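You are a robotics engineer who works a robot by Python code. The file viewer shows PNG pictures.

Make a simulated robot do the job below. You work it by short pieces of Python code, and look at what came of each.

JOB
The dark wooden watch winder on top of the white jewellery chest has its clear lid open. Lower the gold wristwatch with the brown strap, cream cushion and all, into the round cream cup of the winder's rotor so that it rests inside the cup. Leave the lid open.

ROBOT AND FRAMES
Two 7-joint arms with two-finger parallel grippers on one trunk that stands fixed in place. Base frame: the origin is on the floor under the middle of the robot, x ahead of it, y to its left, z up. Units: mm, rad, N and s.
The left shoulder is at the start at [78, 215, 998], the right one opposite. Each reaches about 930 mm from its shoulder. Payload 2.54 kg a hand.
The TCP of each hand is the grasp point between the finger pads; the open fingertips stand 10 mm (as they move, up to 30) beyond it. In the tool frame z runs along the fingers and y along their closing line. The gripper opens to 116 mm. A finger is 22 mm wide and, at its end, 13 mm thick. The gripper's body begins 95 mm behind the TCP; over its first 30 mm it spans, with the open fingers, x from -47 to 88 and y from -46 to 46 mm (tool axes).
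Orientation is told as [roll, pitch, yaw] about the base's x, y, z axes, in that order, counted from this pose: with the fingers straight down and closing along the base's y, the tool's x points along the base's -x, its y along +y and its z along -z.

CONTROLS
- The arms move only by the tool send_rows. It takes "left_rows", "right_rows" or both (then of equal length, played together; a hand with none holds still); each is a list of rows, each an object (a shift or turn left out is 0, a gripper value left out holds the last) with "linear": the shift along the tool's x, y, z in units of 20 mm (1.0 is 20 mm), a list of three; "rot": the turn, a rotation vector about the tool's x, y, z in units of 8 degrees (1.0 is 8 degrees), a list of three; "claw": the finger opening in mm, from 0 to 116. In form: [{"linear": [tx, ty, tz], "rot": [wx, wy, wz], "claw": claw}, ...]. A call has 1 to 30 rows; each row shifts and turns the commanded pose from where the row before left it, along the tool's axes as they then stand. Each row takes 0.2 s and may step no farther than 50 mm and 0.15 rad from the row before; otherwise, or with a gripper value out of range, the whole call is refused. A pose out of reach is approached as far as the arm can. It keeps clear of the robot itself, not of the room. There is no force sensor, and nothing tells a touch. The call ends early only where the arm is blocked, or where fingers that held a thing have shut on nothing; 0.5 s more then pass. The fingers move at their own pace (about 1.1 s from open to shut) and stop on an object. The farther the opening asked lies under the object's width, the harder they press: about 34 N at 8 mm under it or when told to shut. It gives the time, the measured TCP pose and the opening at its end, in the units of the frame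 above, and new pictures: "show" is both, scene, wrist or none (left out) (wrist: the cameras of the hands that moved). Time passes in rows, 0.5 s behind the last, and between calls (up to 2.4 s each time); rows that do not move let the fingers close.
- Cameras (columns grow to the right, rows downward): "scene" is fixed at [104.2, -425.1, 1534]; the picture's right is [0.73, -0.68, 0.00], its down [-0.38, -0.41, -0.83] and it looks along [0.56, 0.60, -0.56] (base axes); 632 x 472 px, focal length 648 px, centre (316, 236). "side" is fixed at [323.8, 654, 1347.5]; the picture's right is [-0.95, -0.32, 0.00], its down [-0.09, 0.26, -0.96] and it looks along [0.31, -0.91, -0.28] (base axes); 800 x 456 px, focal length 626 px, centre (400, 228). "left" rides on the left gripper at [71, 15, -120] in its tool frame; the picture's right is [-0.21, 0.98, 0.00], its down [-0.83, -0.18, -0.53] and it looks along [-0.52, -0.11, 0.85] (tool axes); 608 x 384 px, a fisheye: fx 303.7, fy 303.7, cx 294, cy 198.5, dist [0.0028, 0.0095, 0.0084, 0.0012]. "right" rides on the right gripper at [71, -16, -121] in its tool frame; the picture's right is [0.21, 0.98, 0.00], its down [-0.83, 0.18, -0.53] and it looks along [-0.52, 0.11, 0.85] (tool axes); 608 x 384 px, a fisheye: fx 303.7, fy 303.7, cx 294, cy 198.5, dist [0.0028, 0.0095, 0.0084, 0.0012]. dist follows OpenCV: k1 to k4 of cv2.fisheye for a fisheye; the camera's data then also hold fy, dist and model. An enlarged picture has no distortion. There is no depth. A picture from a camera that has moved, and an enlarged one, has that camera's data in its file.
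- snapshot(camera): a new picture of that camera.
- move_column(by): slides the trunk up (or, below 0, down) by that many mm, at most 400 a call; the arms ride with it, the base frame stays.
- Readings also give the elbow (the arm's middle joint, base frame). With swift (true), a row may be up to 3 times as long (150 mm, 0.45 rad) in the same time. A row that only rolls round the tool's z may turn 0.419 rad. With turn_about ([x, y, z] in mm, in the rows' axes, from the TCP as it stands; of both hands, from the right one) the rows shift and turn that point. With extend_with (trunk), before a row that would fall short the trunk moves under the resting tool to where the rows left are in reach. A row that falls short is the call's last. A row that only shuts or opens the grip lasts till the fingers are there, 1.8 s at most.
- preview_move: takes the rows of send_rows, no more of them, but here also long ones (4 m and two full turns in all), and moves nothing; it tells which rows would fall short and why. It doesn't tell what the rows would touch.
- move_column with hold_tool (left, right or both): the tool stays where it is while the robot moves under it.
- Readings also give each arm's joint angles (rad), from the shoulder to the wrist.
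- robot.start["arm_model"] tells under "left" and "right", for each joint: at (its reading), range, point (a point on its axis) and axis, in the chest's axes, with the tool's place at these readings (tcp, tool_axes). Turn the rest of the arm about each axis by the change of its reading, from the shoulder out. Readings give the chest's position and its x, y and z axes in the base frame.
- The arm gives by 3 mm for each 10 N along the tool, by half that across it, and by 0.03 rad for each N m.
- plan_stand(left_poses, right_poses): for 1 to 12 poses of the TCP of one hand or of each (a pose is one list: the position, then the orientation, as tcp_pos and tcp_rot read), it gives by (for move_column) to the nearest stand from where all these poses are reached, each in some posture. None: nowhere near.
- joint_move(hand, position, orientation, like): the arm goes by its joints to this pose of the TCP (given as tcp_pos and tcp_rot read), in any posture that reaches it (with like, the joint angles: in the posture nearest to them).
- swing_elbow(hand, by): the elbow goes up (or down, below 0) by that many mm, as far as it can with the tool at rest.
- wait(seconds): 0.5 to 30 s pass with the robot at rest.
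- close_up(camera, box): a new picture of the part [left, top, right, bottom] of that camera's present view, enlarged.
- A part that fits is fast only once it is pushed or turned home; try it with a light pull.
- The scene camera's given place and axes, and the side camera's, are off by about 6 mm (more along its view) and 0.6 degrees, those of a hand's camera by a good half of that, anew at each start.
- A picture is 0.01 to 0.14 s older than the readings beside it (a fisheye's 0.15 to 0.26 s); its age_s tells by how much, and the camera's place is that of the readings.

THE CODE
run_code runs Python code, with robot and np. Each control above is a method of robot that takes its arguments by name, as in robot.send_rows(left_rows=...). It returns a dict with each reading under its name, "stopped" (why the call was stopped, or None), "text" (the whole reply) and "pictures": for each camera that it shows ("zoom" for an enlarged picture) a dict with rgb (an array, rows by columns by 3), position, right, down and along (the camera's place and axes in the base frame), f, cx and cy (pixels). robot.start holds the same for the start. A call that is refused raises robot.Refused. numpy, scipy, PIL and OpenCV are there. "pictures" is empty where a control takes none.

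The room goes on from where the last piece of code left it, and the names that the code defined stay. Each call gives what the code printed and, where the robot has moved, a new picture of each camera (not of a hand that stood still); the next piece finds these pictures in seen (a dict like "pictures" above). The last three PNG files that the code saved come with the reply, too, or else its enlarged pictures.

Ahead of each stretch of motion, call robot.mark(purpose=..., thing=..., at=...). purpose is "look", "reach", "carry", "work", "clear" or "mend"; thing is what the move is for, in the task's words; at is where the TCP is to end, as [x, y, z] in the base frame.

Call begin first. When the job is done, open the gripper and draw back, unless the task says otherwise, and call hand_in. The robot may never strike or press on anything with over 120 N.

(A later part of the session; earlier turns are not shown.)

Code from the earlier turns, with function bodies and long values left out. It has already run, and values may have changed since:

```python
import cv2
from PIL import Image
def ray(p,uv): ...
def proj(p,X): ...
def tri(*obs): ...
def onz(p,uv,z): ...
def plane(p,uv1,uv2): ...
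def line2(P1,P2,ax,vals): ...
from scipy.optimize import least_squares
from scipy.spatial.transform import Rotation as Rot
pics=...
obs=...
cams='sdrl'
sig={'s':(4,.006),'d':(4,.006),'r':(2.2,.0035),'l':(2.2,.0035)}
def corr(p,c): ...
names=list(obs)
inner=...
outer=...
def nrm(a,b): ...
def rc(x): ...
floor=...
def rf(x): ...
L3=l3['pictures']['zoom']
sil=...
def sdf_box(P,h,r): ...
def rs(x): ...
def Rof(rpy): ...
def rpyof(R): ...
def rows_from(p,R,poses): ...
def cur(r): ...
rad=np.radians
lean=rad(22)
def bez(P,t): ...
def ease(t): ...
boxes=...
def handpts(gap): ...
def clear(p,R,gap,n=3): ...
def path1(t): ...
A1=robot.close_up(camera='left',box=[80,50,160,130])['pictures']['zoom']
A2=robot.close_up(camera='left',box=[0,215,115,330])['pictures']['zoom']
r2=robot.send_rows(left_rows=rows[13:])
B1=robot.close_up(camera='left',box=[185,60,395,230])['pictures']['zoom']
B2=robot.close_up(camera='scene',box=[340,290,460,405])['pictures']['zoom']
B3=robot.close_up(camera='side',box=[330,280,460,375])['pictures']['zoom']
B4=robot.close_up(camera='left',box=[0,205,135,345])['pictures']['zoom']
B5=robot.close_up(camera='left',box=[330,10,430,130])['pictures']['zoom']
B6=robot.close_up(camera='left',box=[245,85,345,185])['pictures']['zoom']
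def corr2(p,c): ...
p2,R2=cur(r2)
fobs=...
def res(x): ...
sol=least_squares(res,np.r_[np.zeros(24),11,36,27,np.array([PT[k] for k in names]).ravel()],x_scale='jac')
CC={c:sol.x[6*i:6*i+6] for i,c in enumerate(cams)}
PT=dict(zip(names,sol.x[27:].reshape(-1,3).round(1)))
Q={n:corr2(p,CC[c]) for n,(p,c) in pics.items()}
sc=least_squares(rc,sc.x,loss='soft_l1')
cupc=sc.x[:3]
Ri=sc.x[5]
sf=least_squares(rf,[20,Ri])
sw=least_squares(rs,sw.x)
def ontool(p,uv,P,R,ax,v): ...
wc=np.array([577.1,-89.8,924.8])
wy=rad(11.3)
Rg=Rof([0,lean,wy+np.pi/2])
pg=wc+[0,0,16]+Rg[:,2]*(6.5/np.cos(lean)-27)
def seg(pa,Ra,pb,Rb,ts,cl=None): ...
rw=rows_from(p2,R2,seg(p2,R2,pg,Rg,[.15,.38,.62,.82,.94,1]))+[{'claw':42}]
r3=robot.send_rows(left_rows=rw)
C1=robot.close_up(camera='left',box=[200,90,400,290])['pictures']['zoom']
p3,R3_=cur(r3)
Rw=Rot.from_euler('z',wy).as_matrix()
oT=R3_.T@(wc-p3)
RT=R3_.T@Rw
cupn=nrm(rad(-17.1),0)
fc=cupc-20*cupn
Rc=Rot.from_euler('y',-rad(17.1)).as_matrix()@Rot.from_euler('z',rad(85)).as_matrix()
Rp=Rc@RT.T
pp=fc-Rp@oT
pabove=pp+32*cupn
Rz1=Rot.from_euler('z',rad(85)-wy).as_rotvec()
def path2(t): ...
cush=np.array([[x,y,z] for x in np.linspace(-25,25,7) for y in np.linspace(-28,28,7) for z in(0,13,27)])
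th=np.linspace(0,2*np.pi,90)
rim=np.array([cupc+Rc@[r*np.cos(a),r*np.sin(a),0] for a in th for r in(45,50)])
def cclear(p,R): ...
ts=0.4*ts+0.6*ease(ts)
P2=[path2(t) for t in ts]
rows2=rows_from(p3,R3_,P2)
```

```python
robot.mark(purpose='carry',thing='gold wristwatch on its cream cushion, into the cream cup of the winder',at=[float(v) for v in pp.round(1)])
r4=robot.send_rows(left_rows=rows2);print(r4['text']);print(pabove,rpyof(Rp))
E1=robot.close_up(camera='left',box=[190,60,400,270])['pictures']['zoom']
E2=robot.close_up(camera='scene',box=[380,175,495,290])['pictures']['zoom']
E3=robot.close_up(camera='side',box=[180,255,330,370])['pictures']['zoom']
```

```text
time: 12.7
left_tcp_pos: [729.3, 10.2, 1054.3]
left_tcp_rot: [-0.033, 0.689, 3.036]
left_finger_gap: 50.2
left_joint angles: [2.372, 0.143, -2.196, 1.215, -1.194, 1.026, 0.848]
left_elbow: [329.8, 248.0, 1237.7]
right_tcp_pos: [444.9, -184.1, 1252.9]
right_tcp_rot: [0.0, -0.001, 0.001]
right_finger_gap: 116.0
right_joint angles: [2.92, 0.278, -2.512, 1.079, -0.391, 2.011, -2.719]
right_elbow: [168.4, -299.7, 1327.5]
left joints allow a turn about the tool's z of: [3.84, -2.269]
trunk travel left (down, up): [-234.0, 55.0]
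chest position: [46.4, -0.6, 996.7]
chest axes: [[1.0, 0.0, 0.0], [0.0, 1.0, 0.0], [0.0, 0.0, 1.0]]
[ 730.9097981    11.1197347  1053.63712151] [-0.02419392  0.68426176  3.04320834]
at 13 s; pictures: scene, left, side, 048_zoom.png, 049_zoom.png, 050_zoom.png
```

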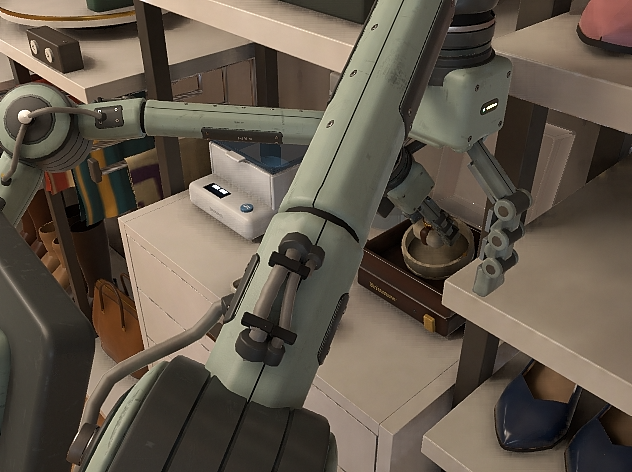

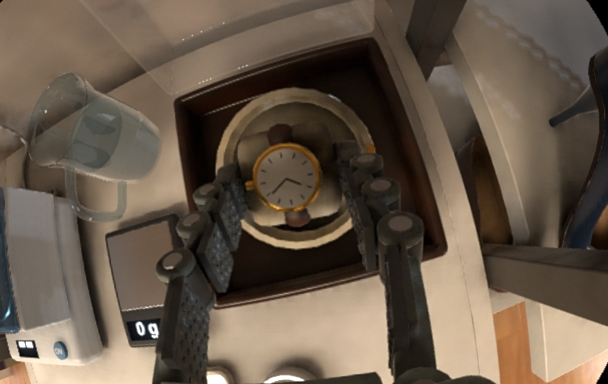

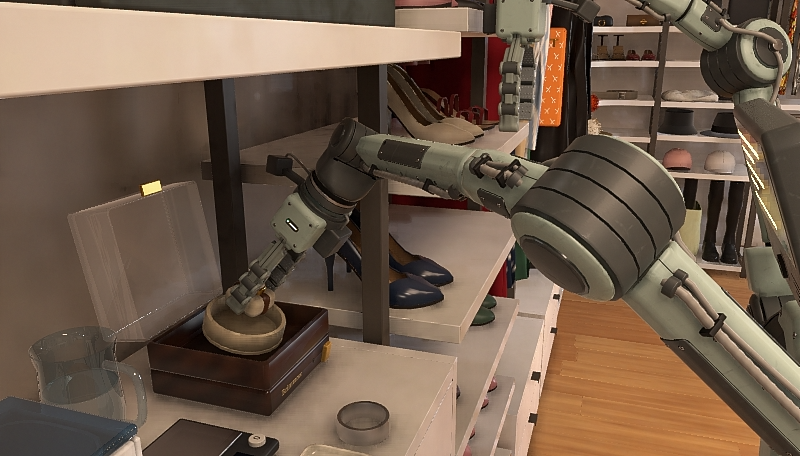

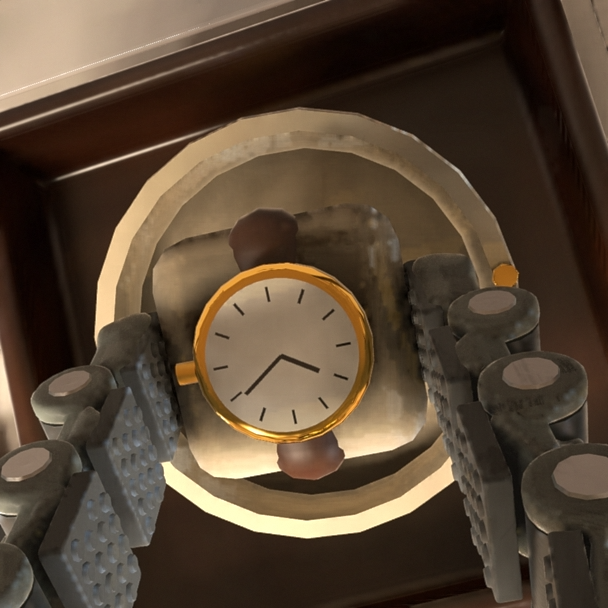

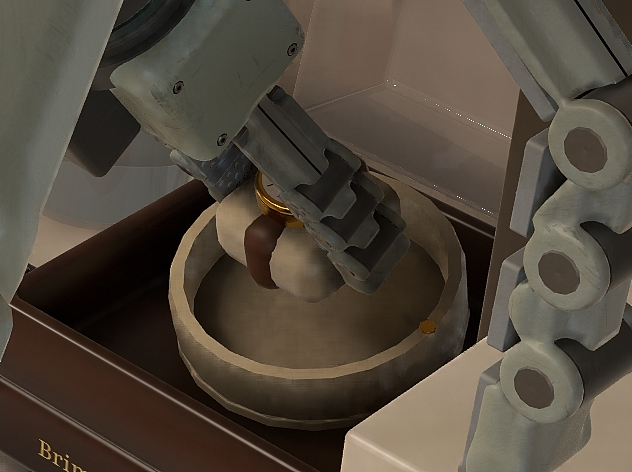

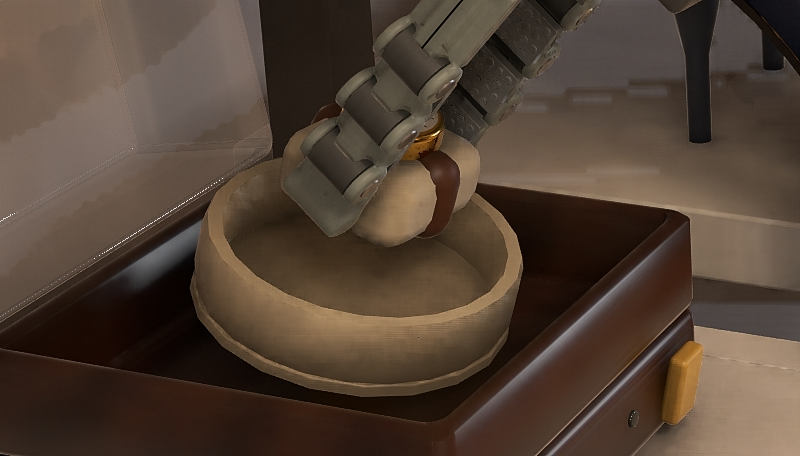

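```python
p4,R4=cur(r4)
Q['E1']=corr2(E1,CC['l']);Q['E2']=corr2(E2,CC['s']);Q['E3']=corr2(E3,CC['d']);Q['C1']=corr2(C1,CC['l'])
eo=[(97,285),(114,230),(148,181),(192,143),(246,118),(304,108),(362,115),(415,139),(461,175),(495,222),(363,529),(308,538),(253,531),(203,510),(414,508)]
ei=[(116,290),(133,238),(163,193),(203,160),(252,138),(304,130),(357,136),(404,157),(446,191),(476,234),(358,512),(308,519),(259,513),(213,494),(404,492)]
def re(x):
    c=x[:3];r=[]
    for L,R in((eo,50.3),(ei,45.3)):
        for uv in L:
            o,d=ray(Q['E1'],uv);P=o+d*((c-o)@cupn)/(d@cupn);r.append(np.linalg.norm(P-c)-R)
    return r
se=least_squares(re,cupc);print(se.x,np.std(se.fun),cupc)
print('pin',proj(Q['E1'],PT['pin']),'seen (505,273)')
dT=R3_.T@(np.array([577.3,-89.8,960.2])-p3)
print('dial C1',proj(Q['C1'],p3+R3_@dT),'seen (264,277)','E1',proj(Q['E1'],p4+R4@dT),'seen (282,356)')
print(ontool(Q['C1'],(264,277),p3,R3_,2,dT[2]),ontool(Q['E1'],(282,356),p4,R4,2,dT[2]))
u=np.random.RandomState(1).randn(4000,3);u/=np.linalg.norm(u,axis=1)[:,None]
surf=np.sign(u)*[15.5,15.7,4.2]+9*u+[0,0,13.4]
ims=[]
for n in('E1','E2','E3'):
    im=np.ascontiguousarray(Q[n]['rgb']).copy()
    for r_,dz in((45.3,0),(50.3,0),(45,-20)):
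        cv2.polylines(im,[proj(Q[n],[cupc+Rc@[r_*np.cos(a),r_*np.sin(a),dz] for a in th]).round().astype(np.int32)],True,(0,255,0),1)
    h=cv2.convexHull(proj(Q[n],p4+(oT+surf@RT.T)@R4.T).round().astype(np.int32));cv2.polylines(im,[h],True,(255,0,0),1)
    for s in(1,-1):
        cv2.polylines(im,[proj(Q[n],p4+np.array([[11,s*25.1,26.5],[-11,s*25.1,26.5],[-11,s*37.1,26.5],[11,s*37.1,26.5]])@R4.T).round().astype(np.int32)],True,(0,255,255),1)
    Image.fromarray(im).save(f'ov_{n}.png')
```

```text
[ 750.39938988   10.48593863 1014.18117638] 0.2217145358030403 [ 750.80746783   10.32124584 1012.14951456]
pin [[505.87282178 275.61888822]] seen (505,273)
dial C1 [[266.06425391 278.11014631]] seen (264,277) E1 [[293.19839589 360.49328722]] seen (282,356)
[7.4 0.4 0.8] [ 8.4 -1.   0.8]
at 13 s; pictures: ov_E1.png, ov_E2.png, ov_E3.png
```

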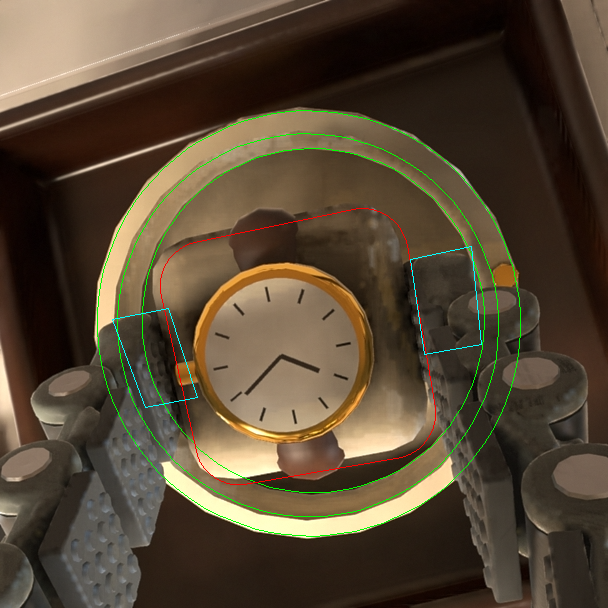

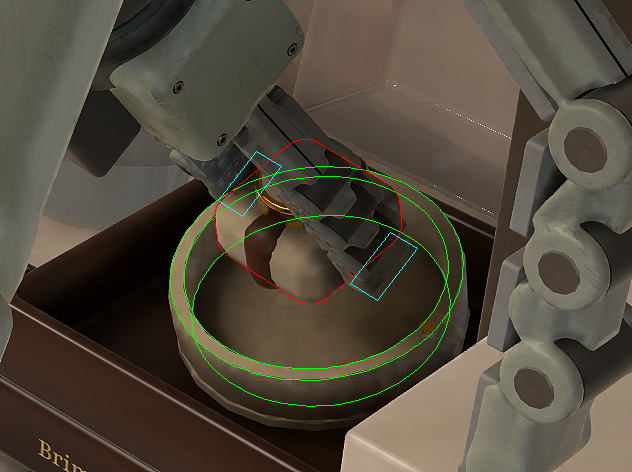

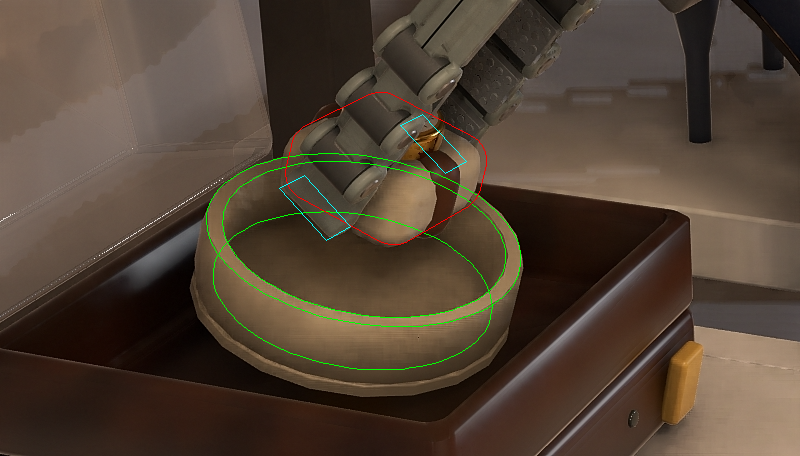

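```python
delta=pp-(p4+pabove)/2+[0,-0.7,0];print(delta)
robot.mark(purpose='carry',thing='gold wristwatch on its cream cushion, into the cream cup of the winder',at=[float(v) for v in (p4+delta).round(1)])
r5=robot.send_rows(left_rows=rows_from(p4,R4,seg(p4,R4,p4+delta,R4,[.14,.36,.58,.76,.89,.96,1])));print(r5['text']);print(pp)
p5,R5=cur(r5)
F1=robot.close_up(camera='left',box=[180,60,400,280])['pictures']['zoom']
F2=robot.close_up(camera='scene',box=[385,190,485,290])['pictures']['zoom']
F3=robot.close_up(camera='side',box=[185,270,305,365])['pictures']['zoom']
print('bottom in cup frame',Rc.T@(p5+R5@oT-fc))
```

```text
[ 10.21418946  -0.24013265 -30.91681572]
time: 14.2
left_tcp_pos: [740.4, 10.8, 1024.9]
left_tcp_rot: [-0.033, 0.689, 3.036]
left_finger_gap: 50.2
left_joint angles: [2.33, 0.138, -2.22, 1.227, -1.227, 0.977, 0.878]
left_elbow: [338.4, 247.3, 1229.6]
right_tcp_pos: [445.0, -184.0, 1252.8]
right_tcp_rot: [0.0, -0.001, 0.001]
right_finger_gap: 116.0
right_joint angles: [2.92, 0.278, -2.512, 1.079, -0.391, 2.011, -2.719]
right_elbow: [168.4, -299.7, 1327.5]
left joints allow a turn about the tool's z of: [3.84, -2.269]
trunk travel left (down, up): [-234.0, 55.0]
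chest position: [46.4, -0.6, 996.7]
chest axes: [[1.0, 0.0, -0.0001], [0.0, 1.0, 0.0001], [0.0001, -0.0001, 1.0]]
[ 740.31908851   11.1197347  1023.05174504]
bottom in cup frame [-0.0875738  -0.81013618  1.77613863]
at 14 s; pictures: scene, left, side, 053_zoom.png, 054_zoom.png, 055_zoom.png
```

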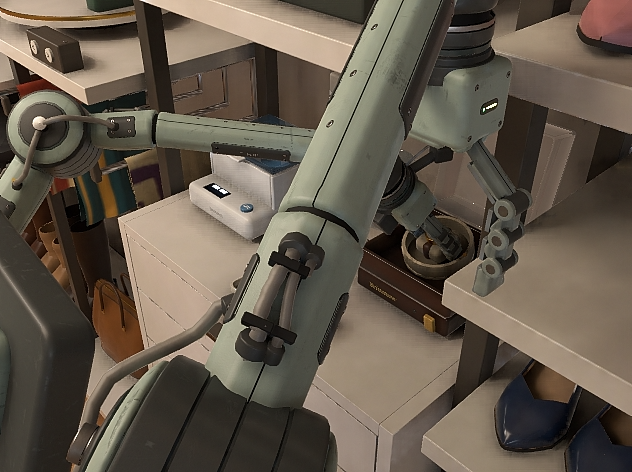

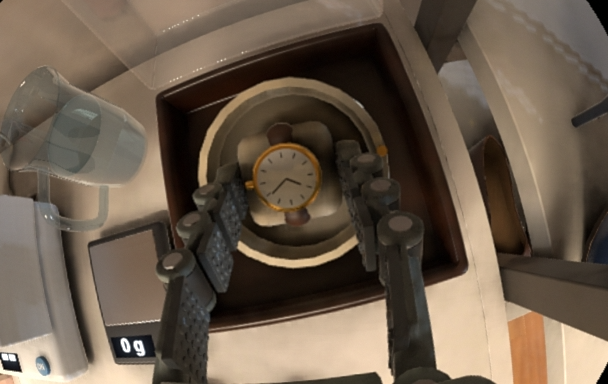

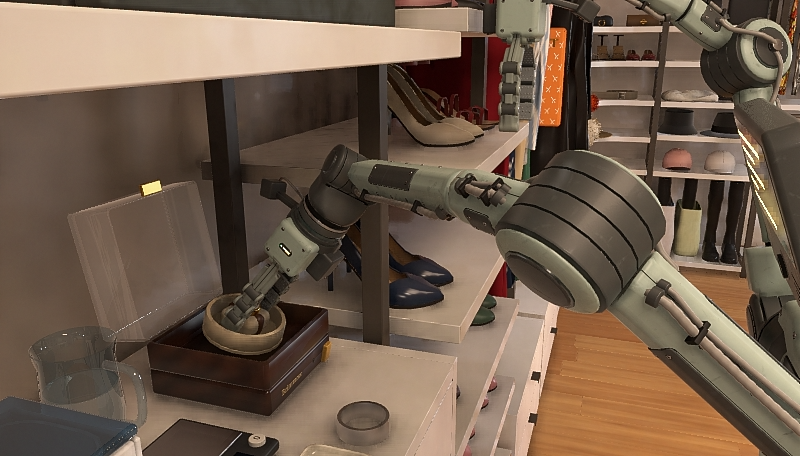

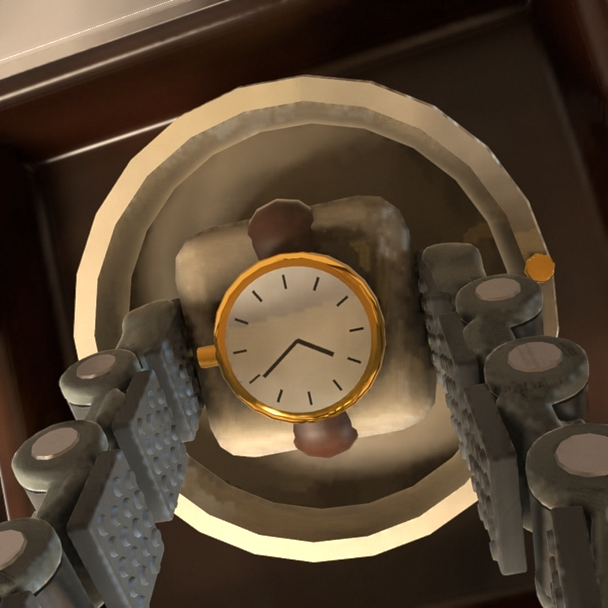

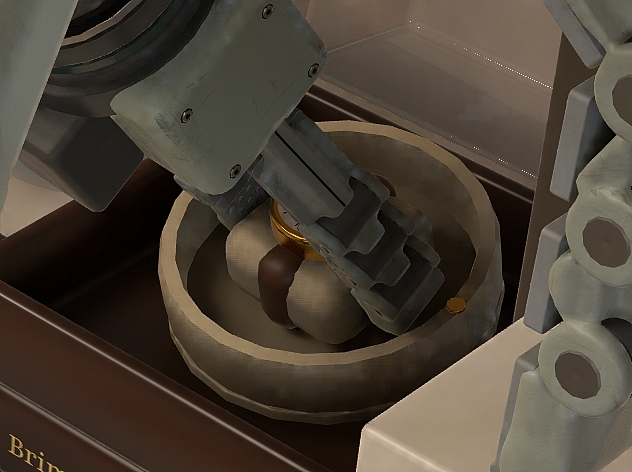

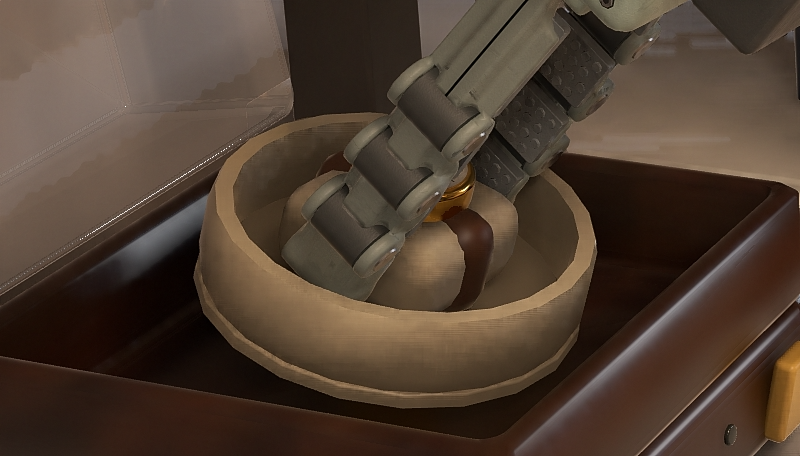

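```python
pe=p5-1.6*cupn
robot.mark(purpose='carry',thing='gold wristwatch on its cream cushion, into the cream cup of the winder',at=[float(v) for v in pe.round(1)])
r6=robot.send_rows(left_rows=rows_from(p5,R5,[(pe,R5,None)]));print(r6['left_tcp_pos'],r6['left_finger_gap'])
robot.mark(purpose='clear',thing='gold wristwatch on its cream cushion',at=[float(v) for v in pe.round(1)])
r7=robot.send_rows(left_rows=[{'claw':57}]);print(r7['text'])
p7,R7=cur(r7)
H1=robot.close_up(camera='left',box=[180,60,400,280])['pictures']['zoom']
H2=robot.close_up(camera='scene',box=[385,190,485,290])['pictures']['zoom']
H3=robot.close_up(camera='side',box=[185,270,305,365])['pictures']['zoom']
```

```text
[740.1, 11.0, 1024.8] 50.2
time: 15.5
left_tcp_pos: [741.1, 10.8, 1022.8]
left_tcp_rot: [-0.03, 0.689, 3.038]
left_finger_gap: 57.1
left_joint angles: [2.325, 0.14, -2.22, 1.227, -1.23, 0.972, 0.88]
left_elbow: [337.4, 246.1, 1227.2]
right_tcp_pos: [444.8, -184.1, 1253.0]
right_tcp_rot: [0.001, -0.001, 0.001]
right_finger_gap: 116.0
right_joint angles: [2.92, 0.278, -2.512, 1.079, -0.391, 2.011, -2.719]
right_elbow: [168.4, -299.7, 1327.5]
left joints allow a turn about the tool's z of: [3.84, -2.269]
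trunk travel left (down, up): [-234.0, 55.0]
chest position: [46.3, -0.6, 996.7]
chest axes: [[1.0, 0.0, 0.0002], [0.0, 1.0, 0.0], [-0.0002, 0.0, 1.0]]
at 16 s; pictures: scene, left, side, 059_zoom.png, 060_zoom.png, 061_zoom.png
```

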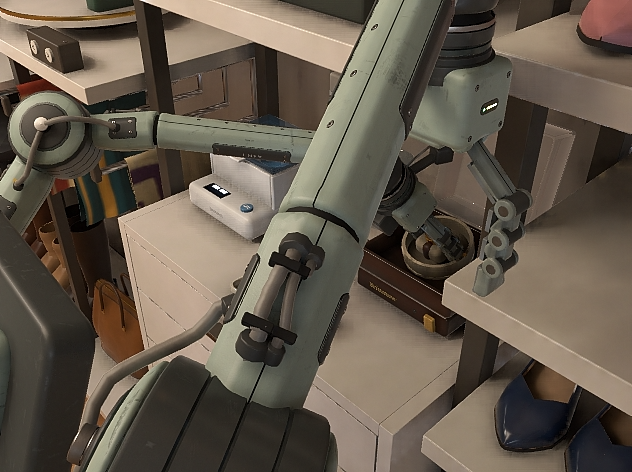

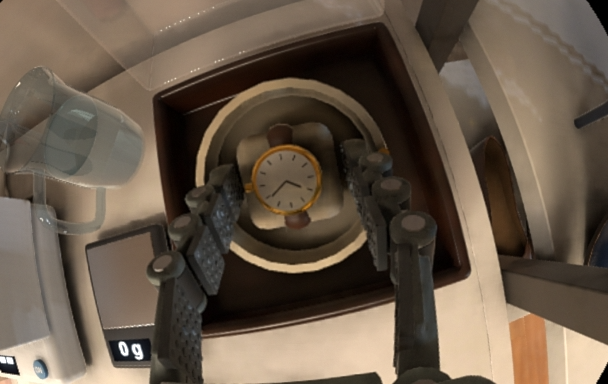

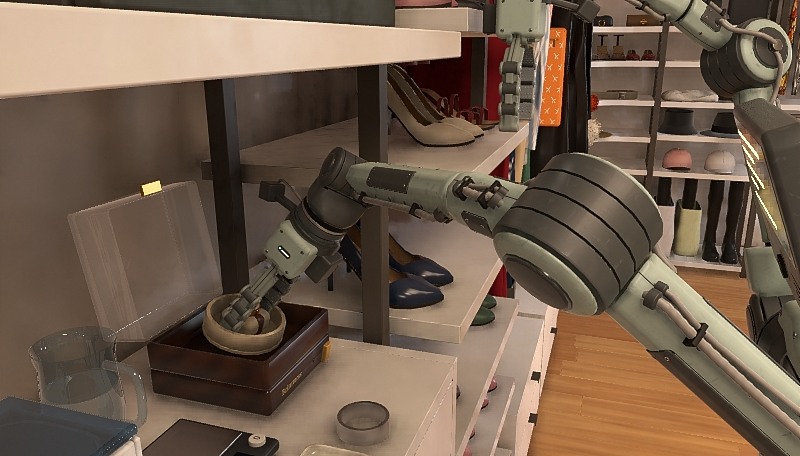

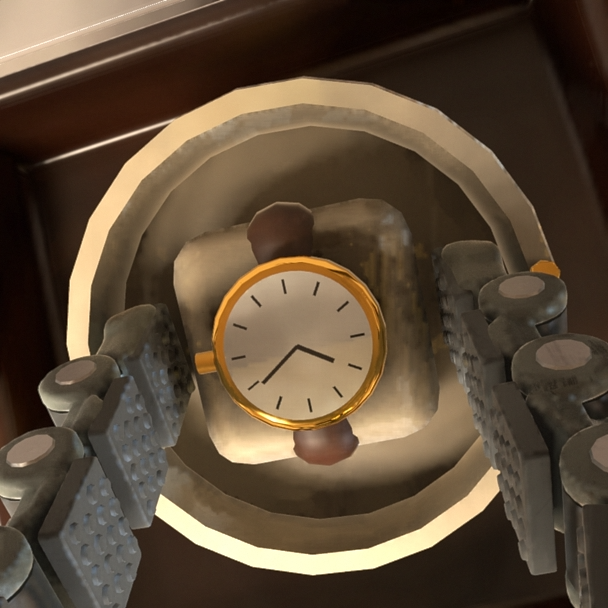

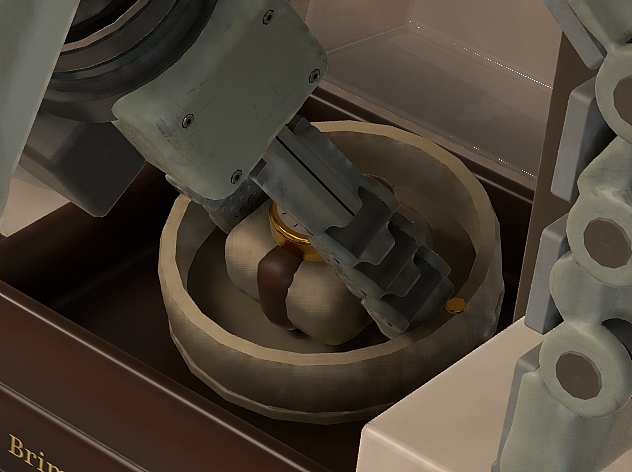

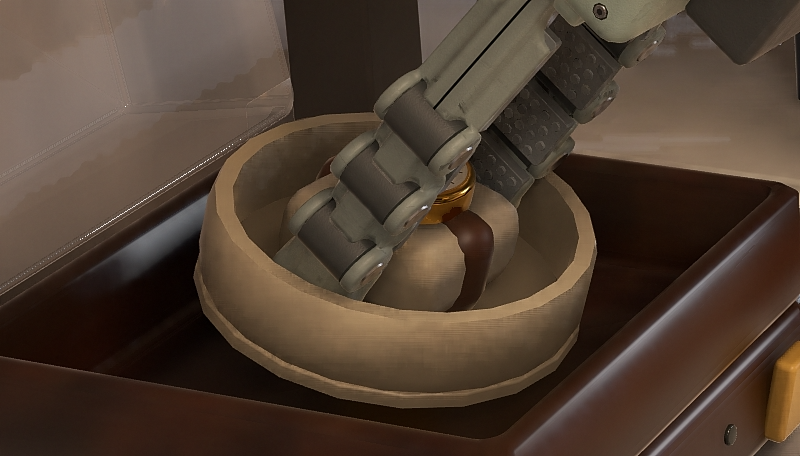

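```python
back=-R7[:,2].copy();back[2]=0;back/=np.linalg.norm(back)
pa=p7+24*cupn
pend=np.array([570,30,1064.])
P3=[(p7+d*cupn,R7,None) for d in(5,13,24)]
for t,g in zip([.15,.3,.45,.6,.73,.84,.93,.98,1],[None,None,75,95,116,116,116,116,116]):
    P3.append((bez([pa,pa+24*cupn,[670,16,1066],pend],t),R7,g))
for p,R,g in P3:print(p.round(),clear(p,R,g or 57,2))
rows3=rows_from(p7,R7,P3)
pv=robot.preview_move(left_rows=rows3)['text'];print(pv)
assert 'every row is in reach' in pv
robot.mark(purpose='clear',thing='gold wristwatch in the cream cup of the winder',at=[float(v) for v in pend])
r8=robot.send_rows(left_rows=rows3);print(r8['text'])
J1=robot.close_up(camera='scene',box=[345,190,515,345])['pictures']['zoom']
J2=robot.close_up(camera='side',box=[20,160,360,400])['pictures']['zoom']
J3=robot.close_up(camera='right',box=[295,205,425,325])['pictures']['zoom']
```

```text
[ 740.   11. 1028.] [(0, 'fing', 'winder'), (73, 'fing', 'chest')]
[ 737.   11. 1035.] [(8, 'fing', 'winder'), (68, 'wrist', 'top shelf')]
[ 734.   11. 1046.] [(19, 'fing', 'winder'), (57, 'wrist', 'top shelf')]
[ 728.   11. 1054.] [(27, 'fing', 'winder'), (48, 'wrist', 'top shelf')]
[ 714.   12. 1060.] [(33, 'fing', 'winder'), (43, 'wrist', 'top shelf')]
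[ 695.   14. 1064.] [(39, 'fing', 'winder'), (39, 'wrist', 'top shelf')]
[ 669.   17. 1065.] [(38, 'wrist', 'top shelf'), (45, 'fing', 'winder')]
[ 641.   21. 1065.] [(40, 'wrist', 'top shelf'), (59, 'fing', 'winder')]
[ 615.   24. 1065.] [(49, 'wrist', 'top shelf'), (72, 'fing', 'post')]
[ 590.   27. 1064.] [(63, 'wrist', 'top shelf'), (79, 'cam', 'top shelf')]
[ 576.   29. 1064.] [(72, 'wrist', 'top shelf'), (80, 'cam', 'top shelf')]
[ 570.   30. 1064.] [(77, 'wrist', 'top shelf'), (80, 'cam', 'top shelf')]
every row is in reach
time: 18.3
left_tcp_pos: [568.3, 30.6, 1065.2]
left_tcp_rot: [-0.026, 0.691, 3.043]
left_finger_gap: 116.1
left_joint angles: [2.625, 0.396, -2.08, 1.817, -1.299, 1.115, 1.197]
left_elbow: [250.9, 333.8, 1280.8]
right_tcp_pos: [445.0, -183.9, 1252.8]
right_tcp_rot: [0.0, -0.001, 0.001]
right_finger_gap: 116.0
right_joint angles: [2.92, 0.279, -2.512, 1.08, -0.391, 2.011, -2.719]
right_elbow: [169.5, -297.8, 1325.7]
left joints allow a turn about the tool's z of: [4.189, -2.094]
trunk travel left (down, up): [-234.0, 55.0]
chest position: [46.4, -0.5, 997.1]
chest axes: [[1.0, 0.0, 0.0], [0.0, 1.0, -0.0002], [0.0, 0.0002, 1.0]]
at 18 s; pictures: scene, left, side, 065_zoom.png, 066_zoom.png, 067_zoom.png
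```

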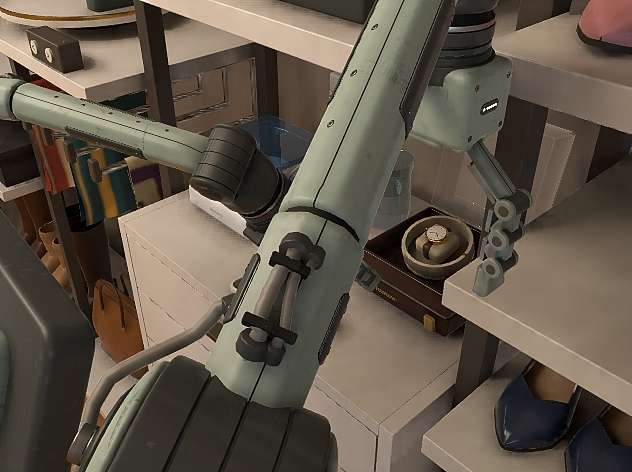

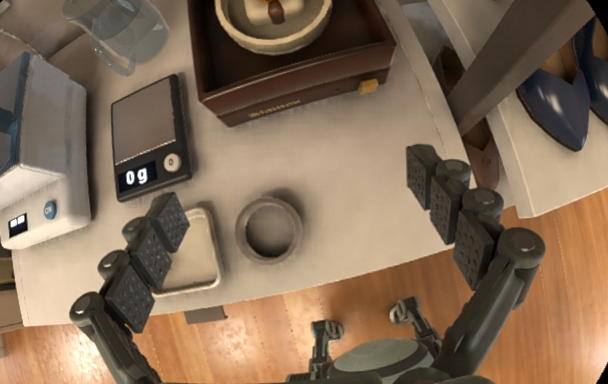

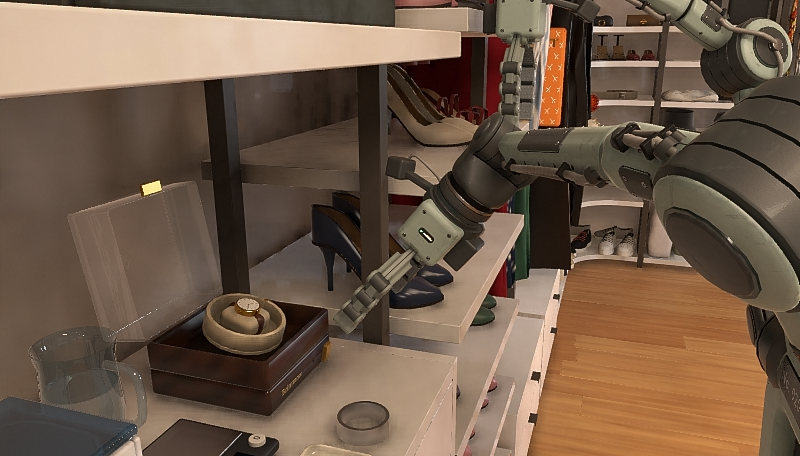

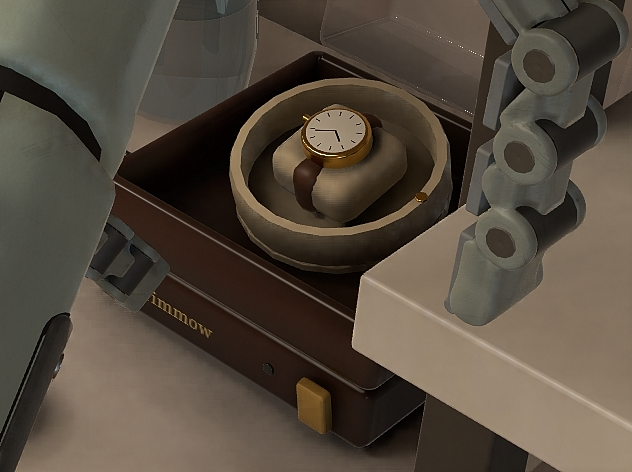

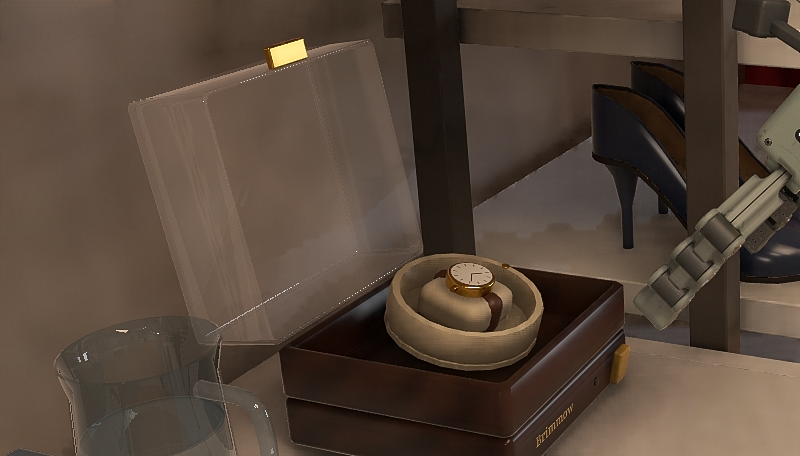

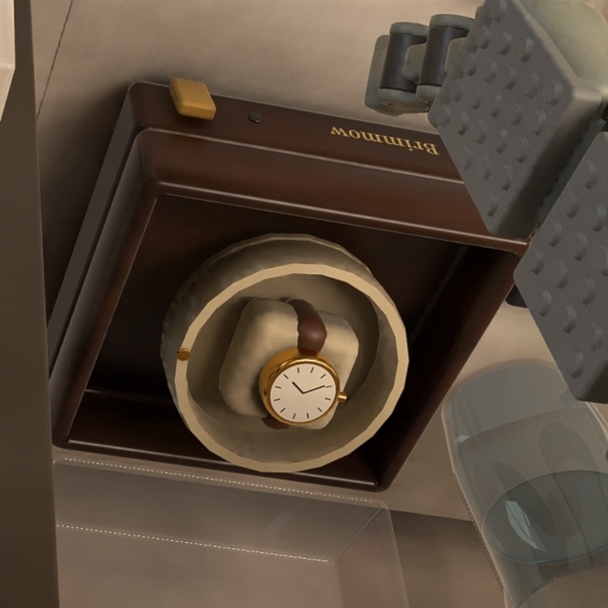

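```python
X,e=tri((corr2(J1,CC['s']),(336,131)),(corr2(J2,CC['d']),(471,274)),(corr2(J3,CC['r']),(303,393)))
print(X,e,'in cup frame',(Rc.T@(X-fc)).round(1),'dial height on chest was',960.2-924.8)
```

```text
[ 747.4   10.7 1026.8] [0.3, 0.1, 0.3] in cup frame [ 0.5 -1.  35. ] dial height on chest was 35.40000000000009
at 18 s; pictures: none, as the robot has not moved
```

Request:
hand_in()

```text
Handed in.
```

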